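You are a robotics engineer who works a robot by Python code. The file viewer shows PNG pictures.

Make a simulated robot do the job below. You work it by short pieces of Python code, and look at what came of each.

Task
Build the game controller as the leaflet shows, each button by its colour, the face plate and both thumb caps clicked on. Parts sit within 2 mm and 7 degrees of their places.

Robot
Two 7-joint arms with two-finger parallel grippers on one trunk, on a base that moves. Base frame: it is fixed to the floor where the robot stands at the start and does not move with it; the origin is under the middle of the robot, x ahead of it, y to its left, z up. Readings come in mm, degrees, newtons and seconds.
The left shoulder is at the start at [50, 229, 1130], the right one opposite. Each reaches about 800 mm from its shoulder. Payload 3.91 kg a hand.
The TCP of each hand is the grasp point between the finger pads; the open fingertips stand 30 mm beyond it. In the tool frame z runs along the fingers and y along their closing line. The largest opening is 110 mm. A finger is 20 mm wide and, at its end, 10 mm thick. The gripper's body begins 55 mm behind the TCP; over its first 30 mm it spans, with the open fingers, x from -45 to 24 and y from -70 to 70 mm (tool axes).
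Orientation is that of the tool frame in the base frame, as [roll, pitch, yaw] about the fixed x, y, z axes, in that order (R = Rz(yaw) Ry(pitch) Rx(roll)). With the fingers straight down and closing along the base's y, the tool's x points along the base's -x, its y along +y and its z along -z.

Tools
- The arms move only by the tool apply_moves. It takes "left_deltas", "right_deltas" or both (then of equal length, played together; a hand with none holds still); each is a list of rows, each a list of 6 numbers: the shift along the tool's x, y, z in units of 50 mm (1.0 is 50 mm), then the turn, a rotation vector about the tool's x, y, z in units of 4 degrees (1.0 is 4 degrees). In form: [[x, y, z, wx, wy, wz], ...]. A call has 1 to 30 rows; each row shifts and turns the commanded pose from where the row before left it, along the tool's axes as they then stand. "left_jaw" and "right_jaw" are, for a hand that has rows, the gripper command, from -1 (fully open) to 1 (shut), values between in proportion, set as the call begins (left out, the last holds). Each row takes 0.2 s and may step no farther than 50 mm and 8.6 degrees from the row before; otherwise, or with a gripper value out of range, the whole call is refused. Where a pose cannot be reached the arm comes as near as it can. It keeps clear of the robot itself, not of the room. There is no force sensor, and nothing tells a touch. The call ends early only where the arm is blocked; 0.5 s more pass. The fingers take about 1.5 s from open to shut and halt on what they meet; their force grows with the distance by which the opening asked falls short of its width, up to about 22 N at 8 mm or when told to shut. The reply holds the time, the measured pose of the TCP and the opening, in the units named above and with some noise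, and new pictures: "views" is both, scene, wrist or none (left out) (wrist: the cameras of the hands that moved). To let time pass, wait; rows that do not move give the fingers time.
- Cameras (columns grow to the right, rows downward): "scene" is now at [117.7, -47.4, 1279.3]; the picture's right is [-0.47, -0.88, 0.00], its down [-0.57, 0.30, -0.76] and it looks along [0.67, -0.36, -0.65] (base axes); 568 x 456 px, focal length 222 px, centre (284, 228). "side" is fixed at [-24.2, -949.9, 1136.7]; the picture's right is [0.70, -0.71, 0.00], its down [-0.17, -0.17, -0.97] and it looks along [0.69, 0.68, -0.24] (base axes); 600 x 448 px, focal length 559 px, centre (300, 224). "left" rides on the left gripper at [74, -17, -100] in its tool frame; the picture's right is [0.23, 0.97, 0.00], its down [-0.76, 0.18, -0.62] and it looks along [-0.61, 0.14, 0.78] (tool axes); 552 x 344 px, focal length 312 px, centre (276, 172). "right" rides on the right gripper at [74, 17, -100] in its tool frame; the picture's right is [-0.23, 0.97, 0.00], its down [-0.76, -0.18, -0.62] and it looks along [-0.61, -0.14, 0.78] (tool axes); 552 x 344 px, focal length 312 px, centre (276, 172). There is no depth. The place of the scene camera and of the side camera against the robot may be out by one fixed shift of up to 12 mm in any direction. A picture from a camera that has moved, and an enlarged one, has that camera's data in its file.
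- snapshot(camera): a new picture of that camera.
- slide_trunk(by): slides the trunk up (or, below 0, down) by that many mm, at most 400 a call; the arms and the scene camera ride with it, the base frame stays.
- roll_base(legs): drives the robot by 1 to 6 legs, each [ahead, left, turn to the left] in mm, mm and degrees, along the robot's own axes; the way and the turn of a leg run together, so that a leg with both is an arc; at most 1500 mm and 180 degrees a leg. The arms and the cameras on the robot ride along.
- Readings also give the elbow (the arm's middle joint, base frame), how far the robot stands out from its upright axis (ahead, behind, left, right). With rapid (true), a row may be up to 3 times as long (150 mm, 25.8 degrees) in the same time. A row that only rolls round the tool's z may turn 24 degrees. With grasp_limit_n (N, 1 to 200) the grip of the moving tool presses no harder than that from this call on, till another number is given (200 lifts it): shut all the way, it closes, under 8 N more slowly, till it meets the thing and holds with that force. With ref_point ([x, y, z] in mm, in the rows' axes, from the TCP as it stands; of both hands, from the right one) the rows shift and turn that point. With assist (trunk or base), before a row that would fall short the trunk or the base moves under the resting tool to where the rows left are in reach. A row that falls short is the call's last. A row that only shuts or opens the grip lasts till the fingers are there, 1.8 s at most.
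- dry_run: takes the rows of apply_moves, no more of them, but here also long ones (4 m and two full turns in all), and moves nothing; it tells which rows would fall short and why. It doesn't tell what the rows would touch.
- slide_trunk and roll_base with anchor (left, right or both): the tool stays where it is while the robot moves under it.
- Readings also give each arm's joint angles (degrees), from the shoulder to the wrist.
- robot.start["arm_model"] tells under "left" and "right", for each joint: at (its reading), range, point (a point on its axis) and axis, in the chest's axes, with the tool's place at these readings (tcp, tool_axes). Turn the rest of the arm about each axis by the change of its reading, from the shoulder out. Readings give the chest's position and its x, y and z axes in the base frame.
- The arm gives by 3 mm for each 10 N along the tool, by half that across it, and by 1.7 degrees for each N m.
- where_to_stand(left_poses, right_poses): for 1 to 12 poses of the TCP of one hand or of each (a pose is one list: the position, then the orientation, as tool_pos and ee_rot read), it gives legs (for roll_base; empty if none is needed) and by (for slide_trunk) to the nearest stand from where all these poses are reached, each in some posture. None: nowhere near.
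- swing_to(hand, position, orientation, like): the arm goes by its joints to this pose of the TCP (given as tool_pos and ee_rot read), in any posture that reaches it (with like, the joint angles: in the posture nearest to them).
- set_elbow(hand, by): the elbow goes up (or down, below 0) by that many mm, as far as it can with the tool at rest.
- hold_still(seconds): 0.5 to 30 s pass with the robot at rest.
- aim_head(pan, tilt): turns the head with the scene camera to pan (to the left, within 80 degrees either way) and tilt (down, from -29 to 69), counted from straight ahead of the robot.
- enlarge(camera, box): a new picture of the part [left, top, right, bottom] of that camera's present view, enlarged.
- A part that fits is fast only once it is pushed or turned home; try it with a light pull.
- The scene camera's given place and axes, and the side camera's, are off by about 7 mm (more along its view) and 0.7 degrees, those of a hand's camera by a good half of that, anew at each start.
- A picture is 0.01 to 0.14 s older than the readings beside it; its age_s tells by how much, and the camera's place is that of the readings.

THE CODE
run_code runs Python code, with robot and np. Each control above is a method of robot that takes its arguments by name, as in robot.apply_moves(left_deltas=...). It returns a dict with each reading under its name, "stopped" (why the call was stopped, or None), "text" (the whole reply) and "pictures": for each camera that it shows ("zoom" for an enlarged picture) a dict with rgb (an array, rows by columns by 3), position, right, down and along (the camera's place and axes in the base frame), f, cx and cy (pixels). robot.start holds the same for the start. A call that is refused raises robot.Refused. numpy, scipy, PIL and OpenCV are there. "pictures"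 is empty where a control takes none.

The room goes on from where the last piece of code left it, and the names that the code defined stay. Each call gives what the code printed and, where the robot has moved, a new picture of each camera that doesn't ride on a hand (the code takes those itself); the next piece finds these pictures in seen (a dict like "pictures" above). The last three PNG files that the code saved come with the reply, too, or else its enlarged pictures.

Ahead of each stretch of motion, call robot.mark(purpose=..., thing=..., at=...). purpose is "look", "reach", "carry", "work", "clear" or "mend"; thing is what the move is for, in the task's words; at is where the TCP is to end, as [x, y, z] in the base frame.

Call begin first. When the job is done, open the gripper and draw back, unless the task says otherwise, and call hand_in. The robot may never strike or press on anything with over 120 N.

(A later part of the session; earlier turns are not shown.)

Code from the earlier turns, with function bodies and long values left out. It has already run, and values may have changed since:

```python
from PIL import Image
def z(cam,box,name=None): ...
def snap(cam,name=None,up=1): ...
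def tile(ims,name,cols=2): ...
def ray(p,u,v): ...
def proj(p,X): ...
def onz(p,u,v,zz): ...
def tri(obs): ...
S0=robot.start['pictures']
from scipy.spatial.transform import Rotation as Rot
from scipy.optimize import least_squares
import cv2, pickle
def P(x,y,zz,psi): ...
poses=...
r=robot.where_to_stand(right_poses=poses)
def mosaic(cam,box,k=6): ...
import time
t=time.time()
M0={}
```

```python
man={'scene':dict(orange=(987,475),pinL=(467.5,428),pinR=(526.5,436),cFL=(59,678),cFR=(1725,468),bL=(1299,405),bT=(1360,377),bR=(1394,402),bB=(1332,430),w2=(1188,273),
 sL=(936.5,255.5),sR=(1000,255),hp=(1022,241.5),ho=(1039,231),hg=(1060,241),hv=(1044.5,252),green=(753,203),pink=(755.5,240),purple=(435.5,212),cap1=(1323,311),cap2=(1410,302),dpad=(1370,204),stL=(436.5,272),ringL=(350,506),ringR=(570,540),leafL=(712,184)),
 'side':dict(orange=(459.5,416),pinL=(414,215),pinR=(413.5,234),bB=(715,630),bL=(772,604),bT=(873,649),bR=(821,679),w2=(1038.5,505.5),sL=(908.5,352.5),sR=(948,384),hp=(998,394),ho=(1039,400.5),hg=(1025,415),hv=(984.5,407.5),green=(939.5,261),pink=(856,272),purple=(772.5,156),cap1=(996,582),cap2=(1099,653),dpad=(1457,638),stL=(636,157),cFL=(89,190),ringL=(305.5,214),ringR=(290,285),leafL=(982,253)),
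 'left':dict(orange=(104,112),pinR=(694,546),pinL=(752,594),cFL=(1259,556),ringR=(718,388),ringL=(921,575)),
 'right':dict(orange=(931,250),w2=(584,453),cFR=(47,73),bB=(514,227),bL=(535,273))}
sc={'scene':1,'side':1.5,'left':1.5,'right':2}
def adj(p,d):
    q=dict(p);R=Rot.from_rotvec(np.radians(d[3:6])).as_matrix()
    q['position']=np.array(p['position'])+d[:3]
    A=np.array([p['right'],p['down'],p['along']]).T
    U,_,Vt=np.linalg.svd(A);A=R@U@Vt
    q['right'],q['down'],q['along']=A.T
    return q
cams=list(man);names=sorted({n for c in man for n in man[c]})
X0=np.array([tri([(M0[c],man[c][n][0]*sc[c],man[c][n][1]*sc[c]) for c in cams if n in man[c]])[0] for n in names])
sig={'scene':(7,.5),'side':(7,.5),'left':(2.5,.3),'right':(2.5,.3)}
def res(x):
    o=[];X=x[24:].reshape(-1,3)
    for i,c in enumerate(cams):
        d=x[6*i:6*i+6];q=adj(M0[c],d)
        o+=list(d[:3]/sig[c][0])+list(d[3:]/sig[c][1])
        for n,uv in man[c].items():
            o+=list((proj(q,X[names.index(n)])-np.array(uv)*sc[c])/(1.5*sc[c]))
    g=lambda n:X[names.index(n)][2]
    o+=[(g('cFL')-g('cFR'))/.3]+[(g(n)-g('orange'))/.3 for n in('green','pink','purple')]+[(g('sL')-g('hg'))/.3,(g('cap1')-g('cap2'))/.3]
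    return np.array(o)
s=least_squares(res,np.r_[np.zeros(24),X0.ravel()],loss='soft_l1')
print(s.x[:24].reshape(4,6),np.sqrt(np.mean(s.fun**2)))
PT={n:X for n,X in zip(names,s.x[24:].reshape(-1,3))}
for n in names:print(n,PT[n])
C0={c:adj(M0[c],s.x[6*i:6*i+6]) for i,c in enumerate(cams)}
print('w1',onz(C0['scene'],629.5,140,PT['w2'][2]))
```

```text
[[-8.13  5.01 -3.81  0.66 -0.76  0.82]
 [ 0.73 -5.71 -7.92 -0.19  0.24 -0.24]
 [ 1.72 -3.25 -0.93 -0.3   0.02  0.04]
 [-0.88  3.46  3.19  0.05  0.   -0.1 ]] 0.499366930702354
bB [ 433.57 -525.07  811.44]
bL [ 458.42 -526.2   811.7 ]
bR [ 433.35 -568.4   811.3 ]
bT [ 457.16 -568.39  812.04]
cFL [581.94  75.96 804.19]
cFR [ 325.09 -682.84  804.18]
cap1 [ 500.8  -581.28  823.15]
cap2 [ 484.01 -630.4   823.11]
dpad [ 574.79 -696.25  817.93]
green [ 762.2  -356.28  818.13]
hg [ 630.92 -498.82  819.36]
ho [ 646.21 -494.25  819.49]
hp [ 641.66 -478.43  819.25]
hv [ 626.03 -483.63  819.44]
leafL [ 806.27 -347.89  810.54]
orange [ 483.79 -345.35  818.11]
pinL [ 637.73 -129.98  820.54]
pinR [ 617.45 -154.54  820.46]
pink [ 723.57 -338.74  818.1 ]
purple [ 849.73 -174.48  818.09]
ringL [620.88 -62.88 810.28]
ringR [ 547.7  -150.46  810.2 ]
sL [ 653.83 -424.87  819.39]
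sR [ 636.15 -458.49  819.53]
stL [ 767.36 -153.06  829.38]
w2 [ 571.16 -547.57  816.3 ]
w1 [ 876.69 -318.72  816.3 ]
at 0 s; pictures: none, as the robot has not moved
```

```python
AM=robot.start['arm_model']
def fk(h,q,full=False):
    m=AM[h];T=np.eye(4);pts=[]
    for i in range(7):
        a=np.array(m['axis'][i]);a=a/np.linalg.norm(a);p=np.array(m['point'][i])
        pts.append(T[:3,:3]@p+T[:3,3])
        R=Rot.from_rotvec(a*np.radians(q[i]-m['at'][i])).as_matrix()
        A=np.eye(4);A[:3,:3]=R;A[:3,3]=p-R@p;T=T@A
    pos=T[:3,:3]@np.array(m['tcp'])+T[:3,3];R=T[:3,:3]@np.array(m['tool_axes']).T
    return (pos,R,np.array(pts)) if full else (pos,R)
def Rpsi(psi): return Rot.from_euler('xyz',[180,0,180+psi],degrees=True).as_matrix()
def ik(h,pos,R,q0,w=0.02):
    rg=np.array(AM[h]['range']);q0=np.clip(q0,rg[:,0]+.01,rg[:,1]-.01)
    def f(q):
        p,Rq=fk(h,q)
        return np.r_[p-pos,np.degrees(Rot.from_matrix(Rq@R.T).as_rotvec())*3,w*(q-q0)]
    s=least_squares(f,q0,bounds=(rg[:,0],rg[:,1]))
    return s.x,np.linalg.norm(s.fun[:6])
qr=np.array(robot.start['right_joint angles'])
T=dict(w2=(571,-548,838,-60),ringR=(548,-150,842,-60),w1=(877,-319,838,-30),w1up=(877,-319,920,-30),ringL=(621,-63,842,-30),bat=(446,-547,836,-90),bay=(605,-128,840,-130),board=(765,-183,845,-110),dpad=(575,-696,840,-80),purple=(850,-174,845,-30),green=(762,-356,845,-30),orange=(484,-345,845,-40),orangeup=(484,-345,920,-40),face=(650,-445,840,-117))
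for base in ([255,14,1130],[265,0,1130],[265,0,1170]):
    print(base)
    for n,(x,y,zz,ps) in T.items():
        q,e=ik('right',np.array([x,y,zz])-base,Rpsi(ps),qr)
        print('  ',n,q.round(0),round(e,1),(fk('right',q,True)[2][3]+base).round(0))
```

```text
[255, 14, 1130]
   w2 [  -8.  107.  -30.   96.  -73.   52. -124.] 0.0 [ 333. -514. 1209.]
   ringR [ -66.  145.   40.  135. -101.   51.  -25.] 0.0 [ 549. -383. 1222.]
   w1 [ -66.  147.   25.   73.  -49.   41. -136.] 60.6 [ 554. -377. 1221.]
   w1up [ -66.  147.   36.   64.  -52.   59. -137.] 31.7 [ 555. -374. 1224.]
   ringL [-66. 147.  46. 124. -90.  44. -67.] 53.1 [ 555. -372. 1226.]
   bat [ -47.   46.   56.  112. -116.   99. -105.] 0.0 [ 164. -451.  985.]
   bay [-66. 147.  42. 125. -92.  48.  34.] 12.3 [ 555. -373. 1225.]
   board [-66. 147.  39.  96. -70.  46. -23.] 30.2 [ 555. -373. 1224.]
   dpad [   9.   78.   -8.   55. -101.   84. -133.] 0.0 [ 336. -517. 1065.]
   purple [ -66.  147.   39.   88.  -66.   40. -111.] 77.5 [ 555. -373. 1224.]
   green [ -66.  137.   30.   82.  -61.   53. -131.] 0.0 [ 525. -420. 1209.]
   orange [  -2.  111.  -36.  141. -106.   50.  -90.] 0.0 [ 325. -508. 1231.]
   orangeup [ -33.   62.   39.  144. -101.  111. -104.] 3.1 [ 246. -495. 1009.]
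   face [  13.   65.  -11.   99. -114.   97.  -50.] 0.0 [ 354. -494. 1003.]
[265, 0, 1130]
   w2 [  -6.  110.  -34.  100.  -73.   49. -121.] 0.0 [ 342. -525. 1222.]
   ringR [ -66.  147.   41.  137. -102.   50.  -21.] 3.9 [ 565. -387. 1225.]
   w1 [ -66.  147.   27.   75.  -51.   41. -133.] 56.0 [ 564. -390. 1221.]
   w1up [ -66.  147.   38.   66.  -54.   60. -134.] 27.0 [ 565. -388. 1224.]
   ringL [-66. 147.  47. 126. -91.  43. -64.] 60.8 [ 565. -386. 1227.]
   bat [  -4.  127.  -63.  116.  -55.   22. -110.] 0.0 [ 335. -489. 1300.]
   bay [-66. 147.  43. 127. -93.  48.  36.] 19.6 [ 565. -386. 1225.]
   board [-66. 147.  40.  98. -72.  46. -19.] 31.8 [ 565. -387. 1225.]
   dpad [ -12.   85.   -1.   62.  -88.   76. -129.] 0.0 [ 329. -538. 1102.]
   purple [ -66.  147.   40.   91.  -68.   40. -108.] 77.5 [ 565. -387. 1225.]
   green [ -65.  136.   30.   86.  -64.   52. -127.] 0.0 [ 532. -436. 1212.]
   orange [  -2.  110.  -35.  144. -109.   52.  -85.] 0.6 [ 336. -524. 1225.]
   orangeup [ -32.   64.   38.  144.  -98.  110. -102.] 14.0 [ 261. -513. 1016.]
   face [  10.   66.  -10.  103. -113.   96.  -47.] 0.0 [ 357. -510. 1005.]
[265, 0, 1170]
   w2 [ -14.  104.  -28.   97.  -78.   47. -119.] 0.0 [ 348. -532. 1229.]
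   ringR [ -66.  147.   32.  135. -109.   40.  -20.] 25.4 [ 565. -389. 1263.]
   w1 [ -66.  147.   22.   79.  -51.   33. -132.] 76.1 [ 564. -391. 1261.]
   w1up [ -66.  147.   32.   71.  -52.   51. -134.] 39.1 [ 565. -389. 1263.]
   ringL [-66. 147.  41. 126. -96.  35. -63.] 80.8 [ 565. -387. 1265.]
   bat [ -51.   44.   50.  112. -118.   91. -104.] 0.0 [ 159. -457. 1028.]
   bay [-66. 147.  35. 126. -98.  38.  37.] 40.8 [ 565. -388. 1263.]
   board [-66. 147.  34. 101. -74.  37. -18.] 52.0 [ 565. -388. 1263.]
   dpad [  -1.   78.   -7.   58.  -97.   77. -130.] 0.0 [ 333. -531. 1100.]
   purple [ -66.  147.   35.   93.  -69.   33. -107.] 96.7 [ 565. -388. 1263.]
   green [  39.   44.  -34.   83. -126.   99. -132.] 0.0 [ 474. -435. 1000.]
   orange [ -13.  103.  -31.  140. -119.   53.  -82.] 0.0 [ 345. -534. 1223.]
   orangeup [  4. 116. -34. 144. -95.  52. -94.] 9.0 [ 324. -513. 1297.]
   face [   8.   62.  -11.  100. -118.   93.  -49.] 0.0 [ 354. -501. 1024.]
at 0 s; pictures: none, as the robot has not moved
```

```python
qn=np.array([50,45,-40,100,-100,80,-90.])
for base in ([255,14,1130],[260,0,1130]):
    print(base)
    for n,(x,y,zz,ps) in T.items():
        q,e=ik('right',np.array([x,y,zz])-base,Rpsi(ps),qn)
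        print('  ',n,q.round(0),round(e,1),(fk('right',q,True)[2][3]+base).round(0))
```

```text
[255, 14, 1130]
   w2 [  38.   97.  -63.   96.  -86.   65. -121.] 0.0 [ 298. -525. 1153.]
   ringR [  38.   46.  -58.  135. -121.  106.  -45.] 0.0 [ 454. -426.  957.]
   w1 [  71.   27.  -61.   38. -117.   88. -143.] 0.0 [ 577. -338. 1045.]
   w1up [  77.   29.  -60.   43. -115.   98. -140.] 0.0 [ 580. -351. 1078.]
   ringL [  53.   28.  -68.  114. -119.  105.  -74.] 0.0 [ 535. -343.  964.]
   bat [ 46. 117. -86. 112. -84.  50. -97.] 0.0 [ 218. -500. 1216.]
   bay [  34.   32.  -47.  123. -128.  115.   13.] 0.0 [ 467. -369.  914.]
   board [  53.   31.  -51.   87. -123.  103.  -29.] 0.0 [ 531. -363.  977.]
   dpad [  33.   85.  -47.   55.  -85.   76. -133.] 0.0 [ 340. -522. 1101.]
   purple [  68.   21.  -63.   57. -117.   93. -120.] 0.0 [ 582. -311. 1027.]
   green [  55.   52.  -54.   82. -111.   94. -128.] 0.0 [ 477. -451. 1023.]
   orange [  35.  102.  -66.  141. -108.   64.  -94.] 0.0 [ 284. -522. 1174.]
   orangeup [  49.  108.  -60.  144.  -90.   75. -101.] 3.1 [ 251. -515. 1191.]
   face [  35.   78.  -45.   99. -101.   82.  -46.] 0.0 [ 361. -516. 1075.]
[260, 0, 1130]
   w2 [  38.   98.  -64.  100.  -87.   64. -118.] 0.0 [ 300. -538. 1157.]
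   ringR [  39.   43.  -59.  135. -122.  108.  -43.] 0.0 [ 467. -428.  950.]
   w1 [  70.   27.  -61.   43. -116.   89. -139.] 0.0 [ 579. -356. 1040.]
   w1up [  76.   30.  -60.   48. -115.   99. -137.] 0.0 [ 582. -367. 1074.]
   ringL [  53.   25.  -69.  114. -120.  105.  -72.] 0.0 [ 544. -345.  962.]
   bat [ 46. 118. -86. 115. -86.  49. -94.] 0.0 [ 219. -512. 1220.]
   bay [  35.   31.  -50.  123. -128.  115.   16.] 0.0 [ 479. -375.  914.]
   board [  53.   30.  -52.   88. -123.  104.  -27.] 0.0 [ 538. -371.  974.]
   dpad [  34.   88.  -53.   61.  -82.   73. -129.] 0.0 [ 334. -538. 1116.]
   purple [  68.   20.  -64.   59. -117.   94. -117.] 0.0 [ 588. -321. 1025.]
   green [  54.   52.  -54.   84. -112.   94. -125.] 0.0 [ 482. -464. 1021.]
   orange [  34.  101.  -65.  143. -110.   65.  -91.] 0.0 [ 294. -537. 1168.]
   orangeup [ 48. 106. -59. 144. -89.  77. -99.] 11.2 [ 267. -532. 1183.]
   face [  35.   78.  -46.  102. -102.   82.  -43.] 0.0 [ 365. -530. 1075.]
at 0 s; pictures: none, as the robot has not moved
```

```python
LOG=[]
def show(r,hs=('right','left')):
    for h in hs: print(h,r[h+'_tool_pos'],r[h+'_ee_rot'],r[h+'_gripper_width'],r[h+'_joint angles'],r[h+'_elbow'])
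    print('t',r['time_s'],'stopped',r['stopped'],'base',r['robot x, y, heading'],'chest',r['chest position'])
robot.mark(purpose='reach',thing='the controller parts on the table',at=[573,-336,1065])
r=robot.roll_base(legs=[[250,20,0]]);LOG.append(r);print(r['text'])
tile([snap('left'),snap('right')],'c.png',2)
```

```text
time_s: 2.1
left_tool_pos: [602.2, -20.4, 1123.8]
left_ee_rot: [180.0, 0.0, 179.9]
left_gripper_width: 109.9
left_joint angles: [106.7, 6.8, -73.7, 94.6, -71.3, 106.1, -87.2]
left_elbow: [596.7, 267.7, 1224.1]
right_tool_pos: [573.6, -336.0, 1065.3]
right_ee_rot: [179.9, 0.0, 179.9]
right_gripper_width: 109.7
right_joint angles: [-3.3, 107.0, 20.1, 123.2, -66.7, 94.0, -142.5]
right_elbow: [325.5, -503.3, 1223.6]
trunk travel left (down, up): [-350.0, 153.0]
robot x, y, heading: [250.9, 19.6, -0.1]
stands out: [412.0, 295.0, 303.0, 594.0]
chest position: [251.9, 19.4, 1130.2]
chest axes: [[1.0, -0.0013, -0.0004], [0.0013, 1.0, -0.0001], [0.0004, 0.0001, 1.0]]
head pan, tilt: [-28.2, 40.2]
at 2 s; pictures: scene, side, c.png
```

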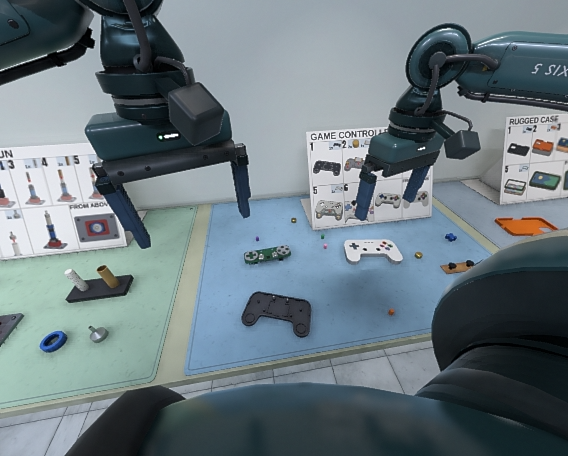

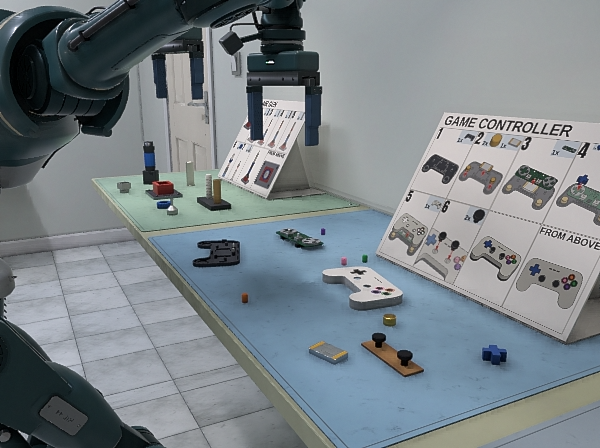

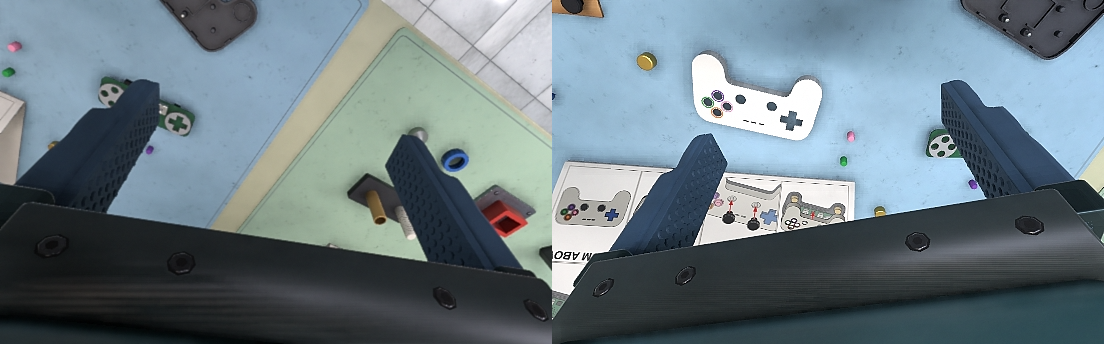

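```python
src='''
import numpy as np, cv2
from PIL import Image, ImageDraw
def mosaic(cam,box=None,k=3):
    p0=snap(cam);H,W=p0['rgb'].shape[:2]
    if box is None: box=[0,0,W,int(H*2/3)]
    l,t,rr,b=[int(v) for v in box];l=max(l,0);t=max(t,0);rr=min(rr,W);b=min(b,H)
    w,h=W/k,H/k
    out=np.zeros(((b-t)*k,(rr-l)*k,3),np.float32)
    cx=(p0['cx']-l)*k;cy=(p0['cy']-t)*k;f=None
    nx=int(np.ceil((rr-l)/w-1e-6));ny=int(np.ceil((b-t)/h-1e-6))
    for j in range(ny):
        for i in range(nx):
            x0=min(l+i*w,W-w);y0=min(t+j*h,H-h)
            q=z(cam,[x0,y0,x0+w-1e-6,y0+h-1e-6])
            f=F0[cam]*k;s=f/q['f']
            if abs(s-1)<2e-4:s=1
            M=np.array([[s,0,cx-s*q['cx']+0.5*s-0.5],[0,s,cy-s*q['cy']+0.5*s-0.5]])
            sm=cv2.resize(q['rgb'].astype(np.float32),(int(round(w)),int(round(h))),interpolation=cv2.INTER_AREA)
            ref=p0['rgb'][int(round(y0)):int(round(y0))+sm.shape[0],int(round(x0)):int(round(x0))+sm.shape[1]].astype(np.float32)
            sm=sm[:ref.shape[0],:ref.shape[1]]
            ok=(ref.max(2)<245)&(sm.max(2)<245)&(ref.min(2)>15)
            g=np.median(ref[ok]/np.maximum(sm[ok],1),0) if ok.sum()>50 else np.ones(3)
            im=cv2.warpAffine(q['rgb'].astype(np.float32)*g.astype(np.float32),M,(out.shape[1],out.shape[0]),flags=cv2.INTER_LINEAR,borderMode=cv2.BORDER_REPLICATE)
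            m=cv2.warpAffine(np.ones(q['rgb'].shape[:2],np.uint8),M,(out.shape[1],out.shape[0]),flags=cv2.INTER_NEAREST)>0
            out[m]=im[m]
    p=dict(p0);p.update(rgb=np.clip(out,0,255).astype(np.uint8),f=f,cx=cx,cy=cy,cam=cam,k=k,box=(l,t,rr,b));return p
F0={'left':1870.0/6,'right':1870.0/6,'scene':222.0,'side':559.1}
def save(p,name,gamma=1,s=1):
    a=p['rgb'] if isinstance(p,dict) else p
    if gamma!=1:a=(255*(a/255.)**gamma).astype(np.uint8)
    im=Image.fromarray(a)
    if s!=1: im=im.resize((int(im.width*s),int(im.height*s)),Image.LANCZOS)
    im.save(name)
def ortho(p,x0,x1,y0,y1,zz,res=0.25,img=None):
    # rows: x from x1 down to x0 ; cols: y from y1 down to y0
    xs=x1-(np.arange(int(round((x1-x0)/res)))+.5)*res;ys=y1-(np.arange(int(round((y1-y0)/res)))+.5)*res
    A=np.array([p['right'],p['down'],p['along']]);K=np.array([[p['f'],0,p['cx']-.5],[0,p['f'],p['cy']-.5],[0,0,1]])
    B=np.array([[0,-res,xs[0]],[-res,0,ys[0]],[0,0,zz]],float);B[:,2]-=p['position']
    Hm=K@A@B
    return cv2.warpPerspective(p['rgb'] if img is None else img,Hm,(len(ys),len(xs)),flags=cv2.INTER_LINEAR|cv2.WARP_INVERSE_MAP)
'''
exec(src)
print(z('scene',[0,0,568/6,76])['f']/6,z('side',[0,0,100,448/6])['f']/6)
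V={}
V['r1']=mosaic('right',[0,0,552,258],4)
V['l1']=mosaic('left',[0,0,414,258],4)
V['s1']=mosaic('scene',[180,180,464,408],6)
save(V['r1'],'a.png',s=.8);save(V['s1'],'b.png')
```

```text
221.9333333333333 558.85
at 2 s; pictures: a.png, b.png
```

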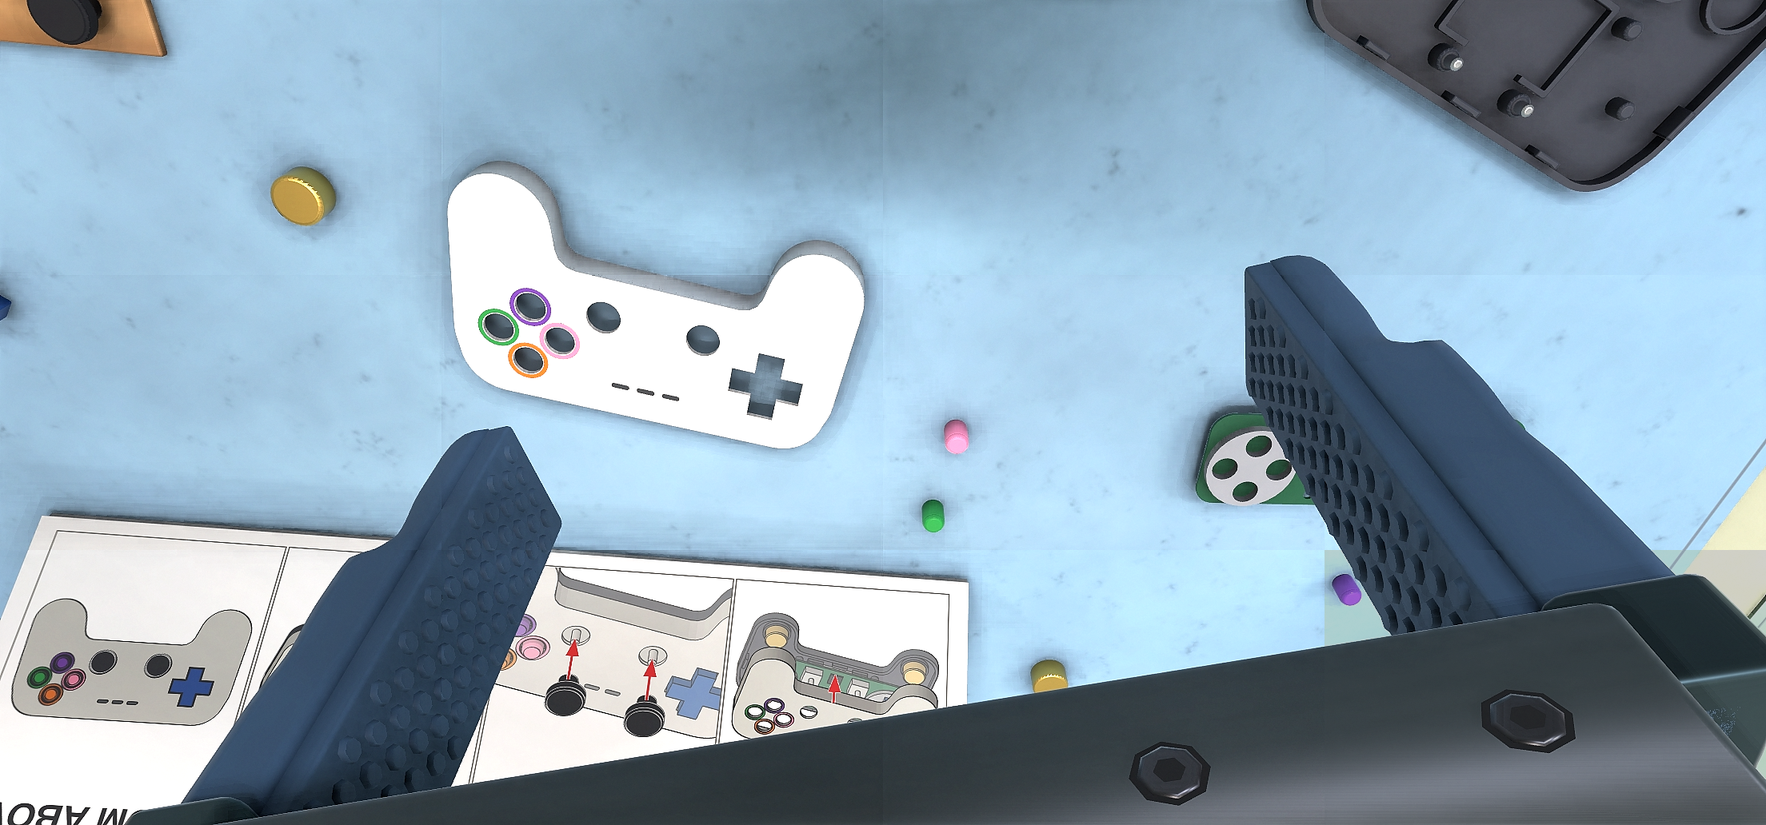

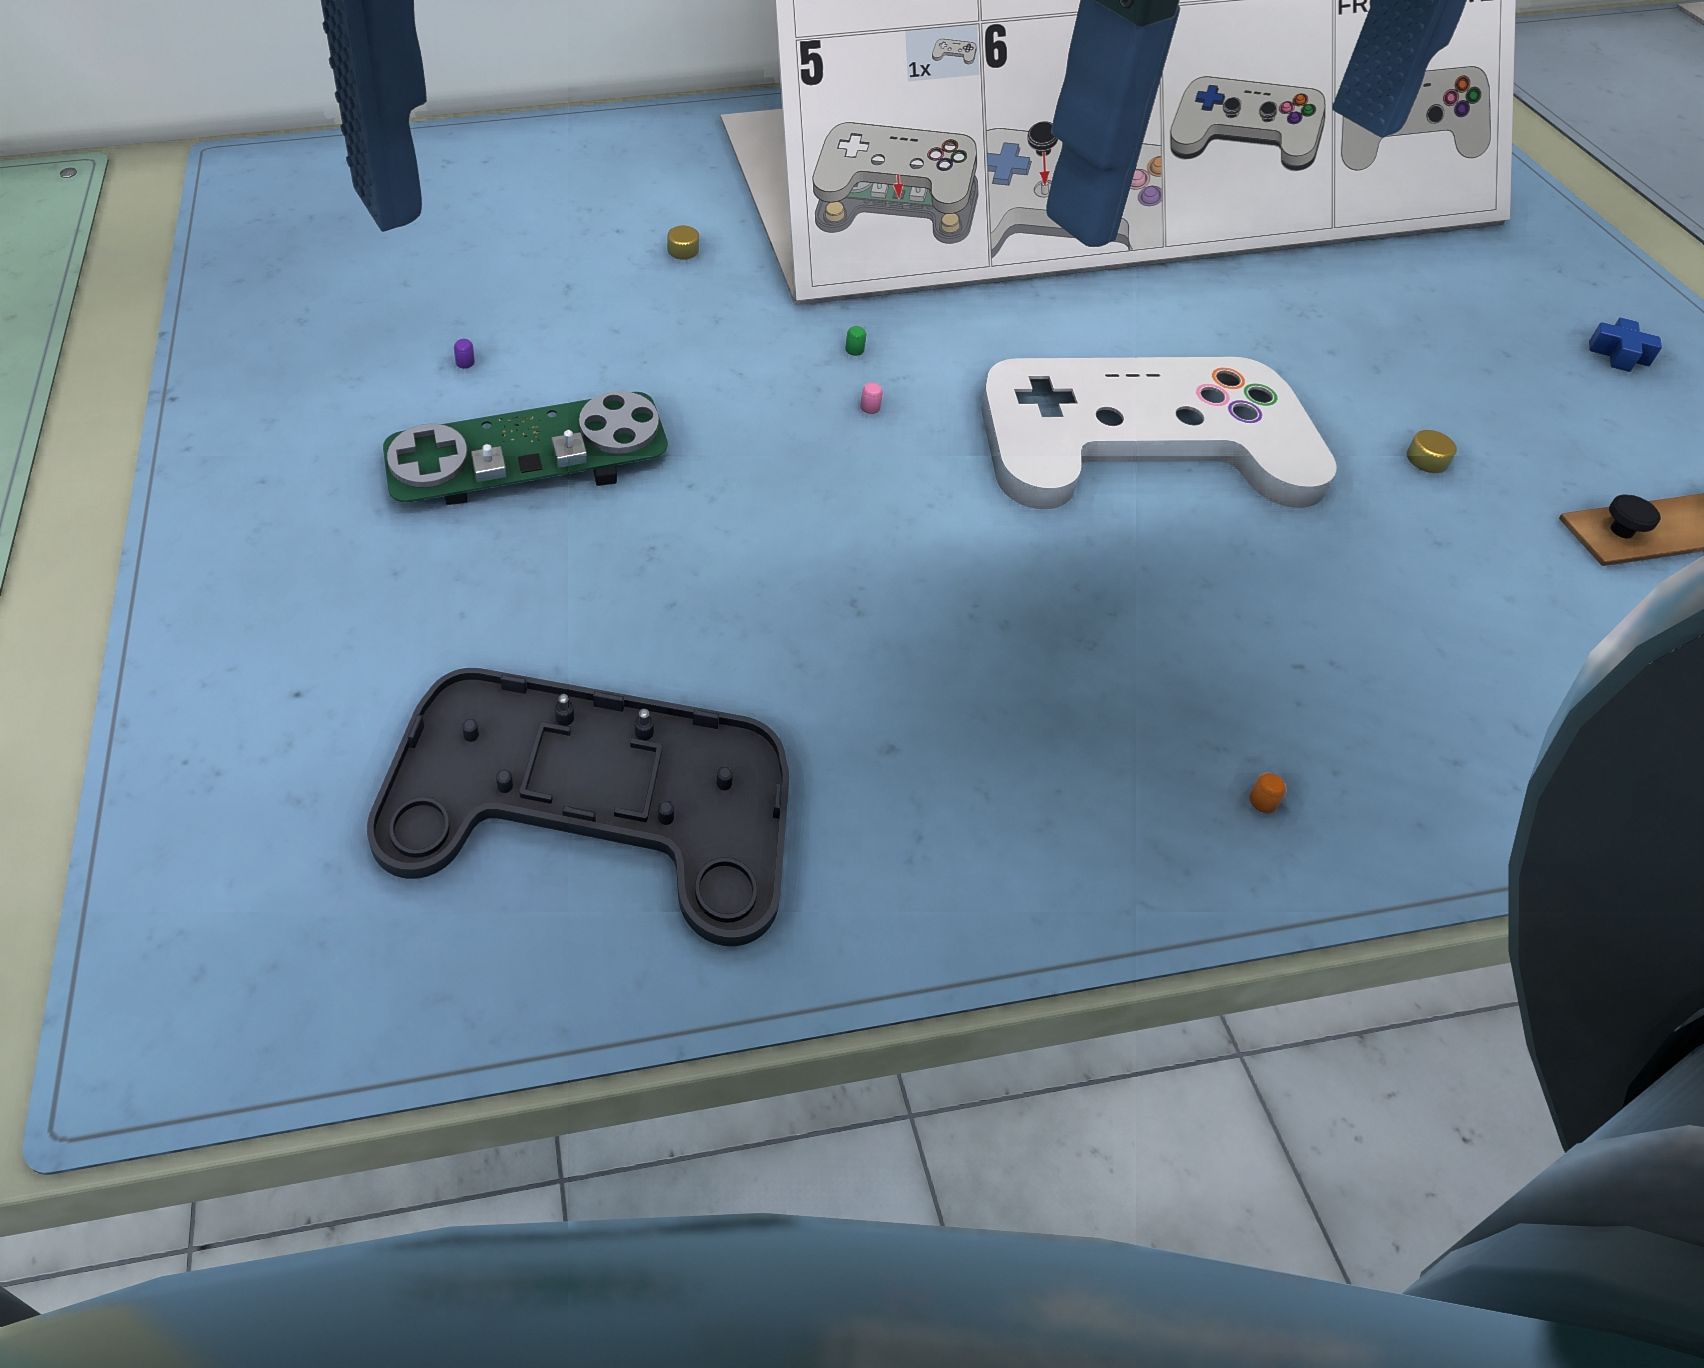

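```python
src2='''
from scipy import ndimage as ndi
from scipy.sparse import lil_matrix
RES=0.25;EXT=(300,1050,-850,120)
def matmask(p):
    a=cv2.GaussianBlur(p['rgb'],(0,0),1.5).astype(np.float32)+1
    R,G,B=a[...,0],a[...,1],a[...,2]
    m=(B/R>1.13)&(B/R<1.95)&(G/R>1.06)&(B>G*1.02)&(G>p.get('gmin',105))&(G<250)
    m=cv2.morphologyEx(m.astype(np.uint8),cv2.MORPH_CLOSE,np.ones((5,5),np.uint8))
    m[:2]=0;m[-2:]=0;m[:,:2]=0;m[:,-2:]=0
    return m
def bandpass(p,z0,ext=None):
    ext=ext or EXT
    g=np.log(p['rgb'][...,:2].astype(np.float32).mean(2)+8)
    dist=abs(p['position'][2]-z0)
    sg=0.4*RES*p['f']/(dist*1.15)
    if sg>0.5:g=cv2.GaussianBlur(g,(0,0),sg)
    o=ortho(p,*ext,z0,RES,g);m=ortho(p,*ext,z0,RES,matmask(p).astype(np.float32))>0.99
    m=cv2.erode(m.astype(np.uint8),np.ones((25,25),np.uint8)).astype(np.float32)
    def nb(s): return cv2.GaussianBlur(o*m,(0,0),s)/np.maximum(cv2.GaussianBlur(m,(0,0),s),1e-3)
    d=(nb(2.2)-nb(9))*m
    return np.clip(d,-.06,.04),m
def xy2ij(x,y,ext=None):
    ext=ext or EXT;return (ext[1]-x)/RES-.5,(ext[3]-y)/RES-.5
def ij2xy(i,j,ext=None):
    ext=ext or EXT;return ext[1]-(i+.5)*RES,ext[3]-(j+.5)*RES
def ncc(T,D,i,j,s):
    h=T.shape[0]//2
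    if i-h-s<0 or j-h-s<0 or i+h+s+1>D.shape[0] or j+h+s+1>D.shape[1]:return None
    c=cv2.matchTemplate(D[i-h-s:i+h+s+1,j-h-s:j+h+s+1],T,cv2.TM_CCOEFF_NORMED)
    a,b=np.unravel_index(np.argmax(c),c.shape)
    if a in(0,2*s) or b in(0,2*s):return None
    da=.5*(c[a-1,b]-c[a+1,b])/(c[a-1,b]-2*c[a,b]+c[a+1,b]-1e-9);db=.5*(c[a,b-1]-c[a,b+1])/(c[a,b-1]-2*c[a,b]+c[a,b+1]-1e-9)
    return i+a-s+da,j+b-s+db,c[a,b]
'''
exec(src2)
for c,k in (('scene','s0'),('side','d0'),('left','l0'),('right','r0')):
    V[k]=dict(M0[c],cam=c)
def camA(p):
    A=np.array([p['right'],p['down'],p['along']],float).T;U,_,Vt=np.linalg.svd(A);return U@Vt
def withpose(p,pos,A):
    q=dict(p);q['position']=np.array(pos,float);q['right'],q['down'],q['along']=A.T;return q
E={}
for k,v in V.items():
    i=cams.index(v['cam']);E[k]=adj(v,s.x[6*i:6*i+6])
Z0=804.2
BP={k:bandpass(E[k],Z0) for k in E}
tile([np.repeat(np.clip(128+BP[k][0]*2500,0,255).astype(np.uint8)[::4,::4,None],3,2) for k in ['s0','s1','r1','l1','r0','d0']],'a.png')
```

```text
at 2 s; pictures: none, as the robot has not moved
```

View /workdir/runs/start0/a.png

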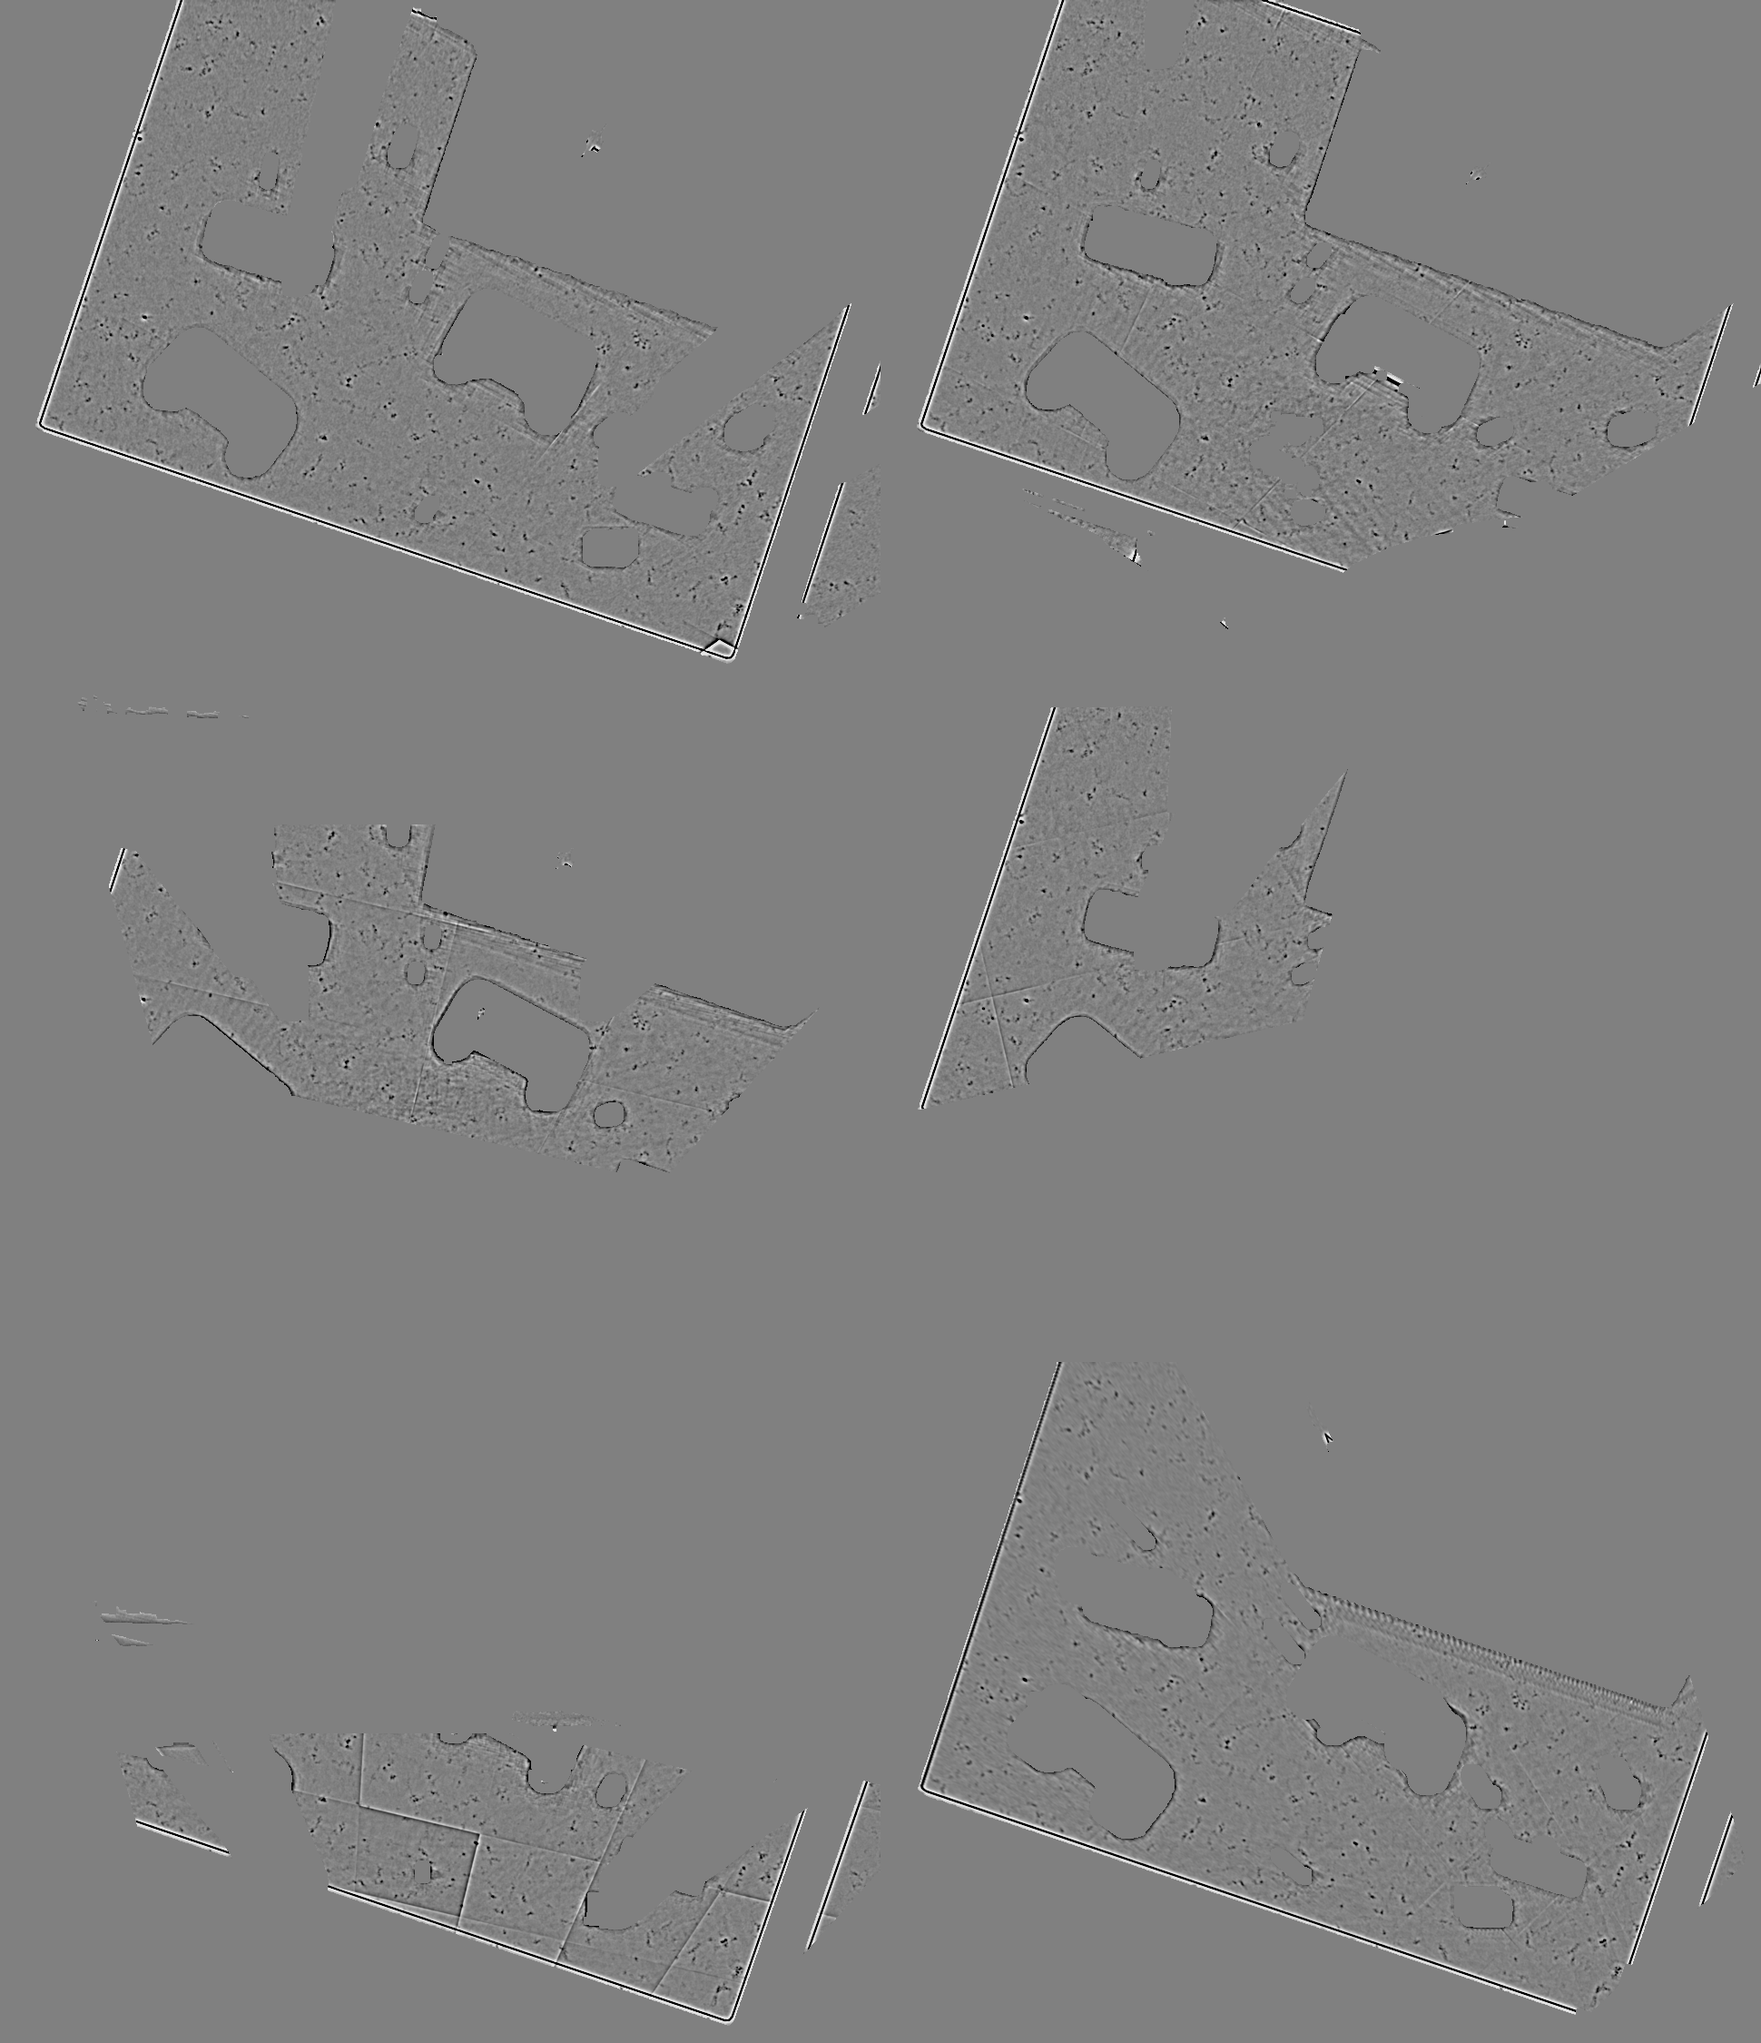

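```python
src3='''
def landmarks(keys,h=30,md=36):
    L=[]
    for k in keys:
        D,m=BP[k];ok=cv2.erode(m,np.ones((2*h+1-16,2*h+1-16),np.uint8))>0
        sc_=cv2.cornerMinEigenVal(D,21,3)*ok
        mx=ndi.maximum_filter(sc_,size=md);th=np.percentile(sc_[ok],70)
        I,J=np.nonzero((sc_==mx)&(sc_>th))
        for i,j in sorted(zip(I,J),key=lambda a:-sc_[a]):
            if min(i,j)<h+40 or i>D.shape[0]-h-40 or j>D.shape[1]-h-40:continue
            if L and np.min(np.hypot(*(np.array([l[1:3] for l in L])-(i,j)).T))<md*.7:continue
            L.append((k,i,j,D[i-h:i+h+1,j-h:j+h+1].copy()))
    return L
def matchall(L,keys,sr,thr=.6):
    O=[]
    for n,(k0,i,j,Tm) in enumerate(L):
        o=[]
        for k in keys:
            D,m=BP[k]
            if m[i-20:i+21,j-20:j+21].mean()<.95:continue
            if k==k0:r=(i,j,1)
            else:r=ncc(Tm,D,i,j,sr)
            if r is None or r[2]<thr:continue
            x,y=ij2xy(r[0],r[1]);o.append((k,n,*proj(E[k],[x,y,Z0])))
        if len(o)>=2:O+=o
    return O
def BA(O,keys,verbose=True,nit=12):
    # params: per view 6 (on E), per cam mount 6, z0, landmarks 2
    ids=sorted({o[1] for o in O});idx={n:i for i,n in enumerate(ids)}
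    XY=np.zeros((len(ids),2));cnt=np.zeros(len(ids))
    for k,n,u,v in O:XY[idx[n]]+=onz(E[k],u,v,Z0)[:2];cnt[idx[n]]+=1
    XY/=cnt[:,None];nv=len(keys);cs=['scene','side','left','right']
    by={k:(np.array([idx[o[1]] for o in O if o[0]==k],int),np.array([o[2:] for o in O if o[0]==k]).reshape(-1,2)) for k in keys}
    A0={k:camA(E[k]) for k in keys};An={k:camA(V[k]) for k in keys}
    sg={k:0.12*E[k]['f']/max(abs(E[k]['position'][2]-Z0)*1.2,1) * (0.6 if V[k]['cam']=='side' else 1) for k in keys}
    msig={'scene':(7,.5),'side':(7,.5),'left':(2.5,.3),'right':(2.5,.3)}
    n0=6*nv+25
    def f(x):
        o=[];zz=x[n0-1];X=np.c_[x[n0:].reshape(-1,2),np.full(len(ids),zz)]
        for i,k in enumerate(keys):
            d=x[6*i:6*i+6];pos=E[k]['position']+d[:3];A=Rot.from_rotvec(np.radians(d[3:])).as_matrix()@A0[k]
            c=(X[by[k][0]]-pos)@A
            uv=c[:,:2]/c[:,2:]*E[k]['f']+[E[k]['cx'],E[k]['cy']]
            o.append(((uv-by[k][1])/sg[k]).ravel())
            m=x[6*nv+6*cs.index(V[k]['cam']):][:6]
            pp=V[k]['position']+An[k]@m[:3];Ap=An[k]@Rot.from_rotvec(np.radians(m[3:])).as_matrix()
            o.append(np.r_[(pos-pp)/V[k].get('sp',.7),np.degrees(Rot.from_matrix(A@Ap.T).as_rotvec())/V[k].get('sr',.07)])
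        for i,c in enumerate(cs):
            m=x[6*nv+6*i:][:6];o.append(np.r_[m[:3]/msig[c][0],m[3:]/msig[c][1]])
        return np.concatenate(o)
    N=n0+2*len(ids);rows=sum(2*len(by[k][0])+6 for k in keys)+24
    Sp=lil_matrix((rows,N),dtype=int);r0=0;isobs=np.zeros(rows,bool)
    for i,k in enumerate(keys):
        n=len(by[k][0]);Sp[r0:r0+2*n+6,6*i:6*i+6]=1
        if n:Sp[r0:r0+2*n,n0-1]=1
        isobs[r0:r0+2*n]=True
        for a,l in enumerate(by[k][0]):Sp[r0+2*a:r0+2*a+2,n0+2*l:n0+2*l+2]=1
        c=6*nv+6*cs.index(V[k]['cam']);Sp[r0+2*n:r0+2*n+6,c:c+6]=1;r0+=2*n+6
    for i in range(24):Sp[r0+i,6*nv+i]=1
    from scipy.optimize._numdiff import approx_derivative,group_columns
    import scipy.sparse as sp, scipy.sparse.linalg as spl
    Sp=Sp.tocsr();gr=group_columns(Sp)
    x=np.r_[np.zeros(6*nv),np.concatenate([MNT[c] for c in cs]),Z0,XY.ravel()]
    for it in range(nit):
        r=f(x);J=approx_derivative(f,x,method='2-point',abs_step=1e-4,sparsity=(Sp,gr),f0=r)
        cc=max(1.5,20*.5**it);w=np.where(isobs,1/(1+(r/cc)**2),1)
        H=(J.T@sp.diags(w)@J).tocsc()+1e-9*sp.eye(N);x=x-spl.spsolve(H.tocsc(),J.T@(w*r))
    r=f(x);r0=0;lu=spl.splu(H.tocsc())
    def sd(i):
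        e=np.zeros(N);e[i]=1;return np.sqrt(lu.solve(e)[i])
    for i,k in enumerate(keys):
        n=len(by[k][0]);d=x[6*i:6*i+6]
        if verbose:print(k,n,'med mm %.3f'%(np.median(np.abs(r[r0:r0+2*n]))*.12 if n else -1),'pose res',r[r0+2*n:r0+2*n+6]*np.repeat([V[k].get('sp',.7),V[k].get('sr',.07)],3))
        E[k]=withpose(E[k],E[k]['position']+d[:3],Rot.from_rotvec(np.radians(d[3:])).as_matrix()@A0[k]);r0+=2*n+6
    for i,c in enumerate(cs):
        MNT[c]=x[6*nv+6*i:][:6].copy()
        if verbose:print(c,MNT[c],np.array([sd(6*nv+6*i+j) for j in range(6)]))
    if verbose:print('z0',x[n0-1],sd(n0-1))
    return x[n0-1]
'''
exec(src3)
MNT={c:np.zeros(6) for c in cams}
keys=['s1','r1','s0','l1','r0','l0','d0']
t=time.time()
L=landmarks(keys[:3]);O=matchall(L,keys,30,.65);print(len(L),len(O),time.time()-t)
Z0=BA(O,keys);print(time.time()-t)
BP={k:bandpass(E[k],Z0) for k in E}
L=landmarks(keys[:5]);O=matchall(L,keys,6,.6);print(len(L),len(O),time.time()-t)
Z0=BA(O,keys);print(time.time()-t)
```

```text
1299 2264 17.053594827651978
s1 535 med mm 0.037 pose res [-0.31 -0.   -0.04  0.01 -0.01  0.01]
r1 228 med mm 0.036 pose res [ 0.11 -0.42 -0.36 -0.04 -0.01 -0.01]
s0 512 med mm 0.035 pose res [ 0.22  0.1  -0.04  0.   -0.01  0.  ]
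l1 181 med mm 0.030 pose res [ 0.11  0.59 -0.31 -0.03 -0.05 -0.06]
r0 178 med mm 0.032 pose res [-0.17  0.61  0.65  0.05  0.03  0.01]
l0 138 med mm 0.045 pose res [ 0.05 -0.81  0.17  0.03  0.06  0.06]
d0 492 med mm 0.025 pose res [-0.   -0.07 -0.08 -0.    0.01 -0.  ]
scene [-3.94 13.94 -5.04  0.51 -0.92  0.19] [1.81 1.77 1.82 0.05 0.09 0.08]
side [ 4.43  9.17 -2.91 -0.34  0.12  0.25] [2.36 1.9  2.47 0.07 0.12 0.07]
left [-3.16  0.01  2.29  0.29 -0.11  0.07] [1.74 1.72 1.71 0.05 0.08 0.09]
right [ 2.12  1.32 -3.79  0.48  0.    0.12] [1.71 1.71 1.71 0.05 0.08 0.09]
z0 803.5911176198586 1.8955478878796663
18.757305145263672
1423 2562 52.50887107849121
s1 591 med mm 0.034 pose res [-0.29  0.06 -0.03  0.   -0.01  0.01]
r1 261 med mm 0.039 pose res [ 0.09 -0.41 -0.37 -0.04 -0.01 -0.01]
s0 566 med mm 0.030 pose res [ 0.2   0.04 -0.04  0.   -0.01  0.01]
l1 224 med mm 0.029 pose res [ 0.12  0.47 -0.23 -0.02 -0.05 -0.06]
r0 203 med mm 0.029 pose res [-0.15  0.6   0.67  0.05  0.03  0.  ]
l0 159 med mm 0.035 pose res [ 0.04 -0.69  0.1   0.01  0.06  0.05]
d0 558 med mm 0.024 pose res [-0.   -0.07 -0.08 -0.    0.01 -0.  ]
scene [-3.87 13.91 -5.09  0.51 -0.94  0.18] [1.81 1.77 1.82 0.05 0.09 0.08]
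side [ 4.69  9.21 -2.9  -0.33  0.11  0.24] [2.36 1.9  2.47 0.07 0.12 0.07]
left [-3.17 -0.01  2.25  0.29 -0.1   0.07] [1.74 1.72 1.71 0.05 0.08 0.09]
right [ 2.18  1.3  -3.76  0.47  0.    0.1 ] [1.71 1.71 1.71 0.05 0.08 0.09]
z0 803.5588728208597 1.8947647838950148
54.19486474990845
at 2 s; pictures: none, as the robot has not moved
```

```python
def RT(r,h): return np.array(r[h+'_tool_pos'],float),Rot.from_euler('xyz',r[h+'_ee_rot'],degrees=True).as_matrix()
for k,rr,h in (('r0',robot.start,'right'),('r1',LOG[0],'right'),('l0',robot.start,'left'),('l1',LOG[0],'left')):
    p,R=RT(rr,h);print(k,R.T@(V[k]['position']-p),R.T@(E[k]['position']-p),Rot.from_matrix(R.T@camA(V[k])).as_euler('ZXZ',degrees=True),Rot.from_matrix(R.T@camA(E[k])).as_euler('ZXZ',degrees=True))
An=Rot.from_euler('ZXZ',[103,-38.6,0],degrees=True).as_matrix();print(An.T)
HE_R=An@Rot.from_rotvec(np.radians(MNT['right'][3:])).as_matrix();HE_p=np.array([74,17,-100.])+An@MNT['right'][:3]
print(HE_p)
def draw(p,polys,s=1,col=(255,0,0),gamma=1):
    a=p['rgb']
    if gamma!=1:a=(255*(a/255.)**gamma).astype(np.uint8)
    if s!=1:a=cv2.resize(a,None,fx=s,fy=s,interpolation=cv2.INTER_CUBIC)
    a=a.copy()
    for k,P_ in enumerate(polys):
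        c=col
        if isinstance(P_,tuple):P_,c=P_
        uv=proj(p,np.atleast_2d(P_))*s-.5
        if len(uv)==1:cv2.circle(a,tuple(int(t) for t in np.round(uv[0]*16)),24,c,1,cv2.LINE_AA,4)
        else:cv2.polylines(a,[np.round(uv*16).astype(np.int32)],False,c,1,cv2.LINE_AA,4)
    return a
def pads(w,zt=30): return [np.array([[10,s_*w/2,-10],[10,s_*w/2,zt],[-10,s_*w/2,zt],[-10,s_*w/2,-10]]) for s_ in(-1,1)]
FZ=[z('right',[115,125,207,182]),z('right',[115,160,207,217]),z('right',[360,72,452,129]),z('right',[375,110,467,167])]
tile([draw(withpose(q,HE_p,HE_R),pads(109.7),1.6,gamma=.7) for q in FZ],'a.png')
```

```text
r0 [  74.1    15.88 -100.47] [  75.05   18.91 -104.88] [-76.56  38.67 179.66] [-76.62  38.16 179.83]
r1 [  74.33   16.95 -101.27] [  75.04   18.97 -104.64] [-76.67  38.6  179.74] [-76.63  38.16 179.8 ]
l0 [ 73.  -16.1 -99.2] [ 70.88 -19.56 -97.53] [-102.99   38.58  180.  ] [-102.91   38.24  179.98]
l1 [ 74.57 -17.83 -99.8 ] [ 72.37 -20.13 -97.8 ] [-103.25   38.5  -179.87] [-102.99   38.25 -179.98]
[[-0.22  0.97  0.  ]
 [-0.76 -0.18 -0.62]
 [-0.61 -0.14  0.78]]
[  74.81   19.42 -103.75]
at 2 s; pictures: a.png
```

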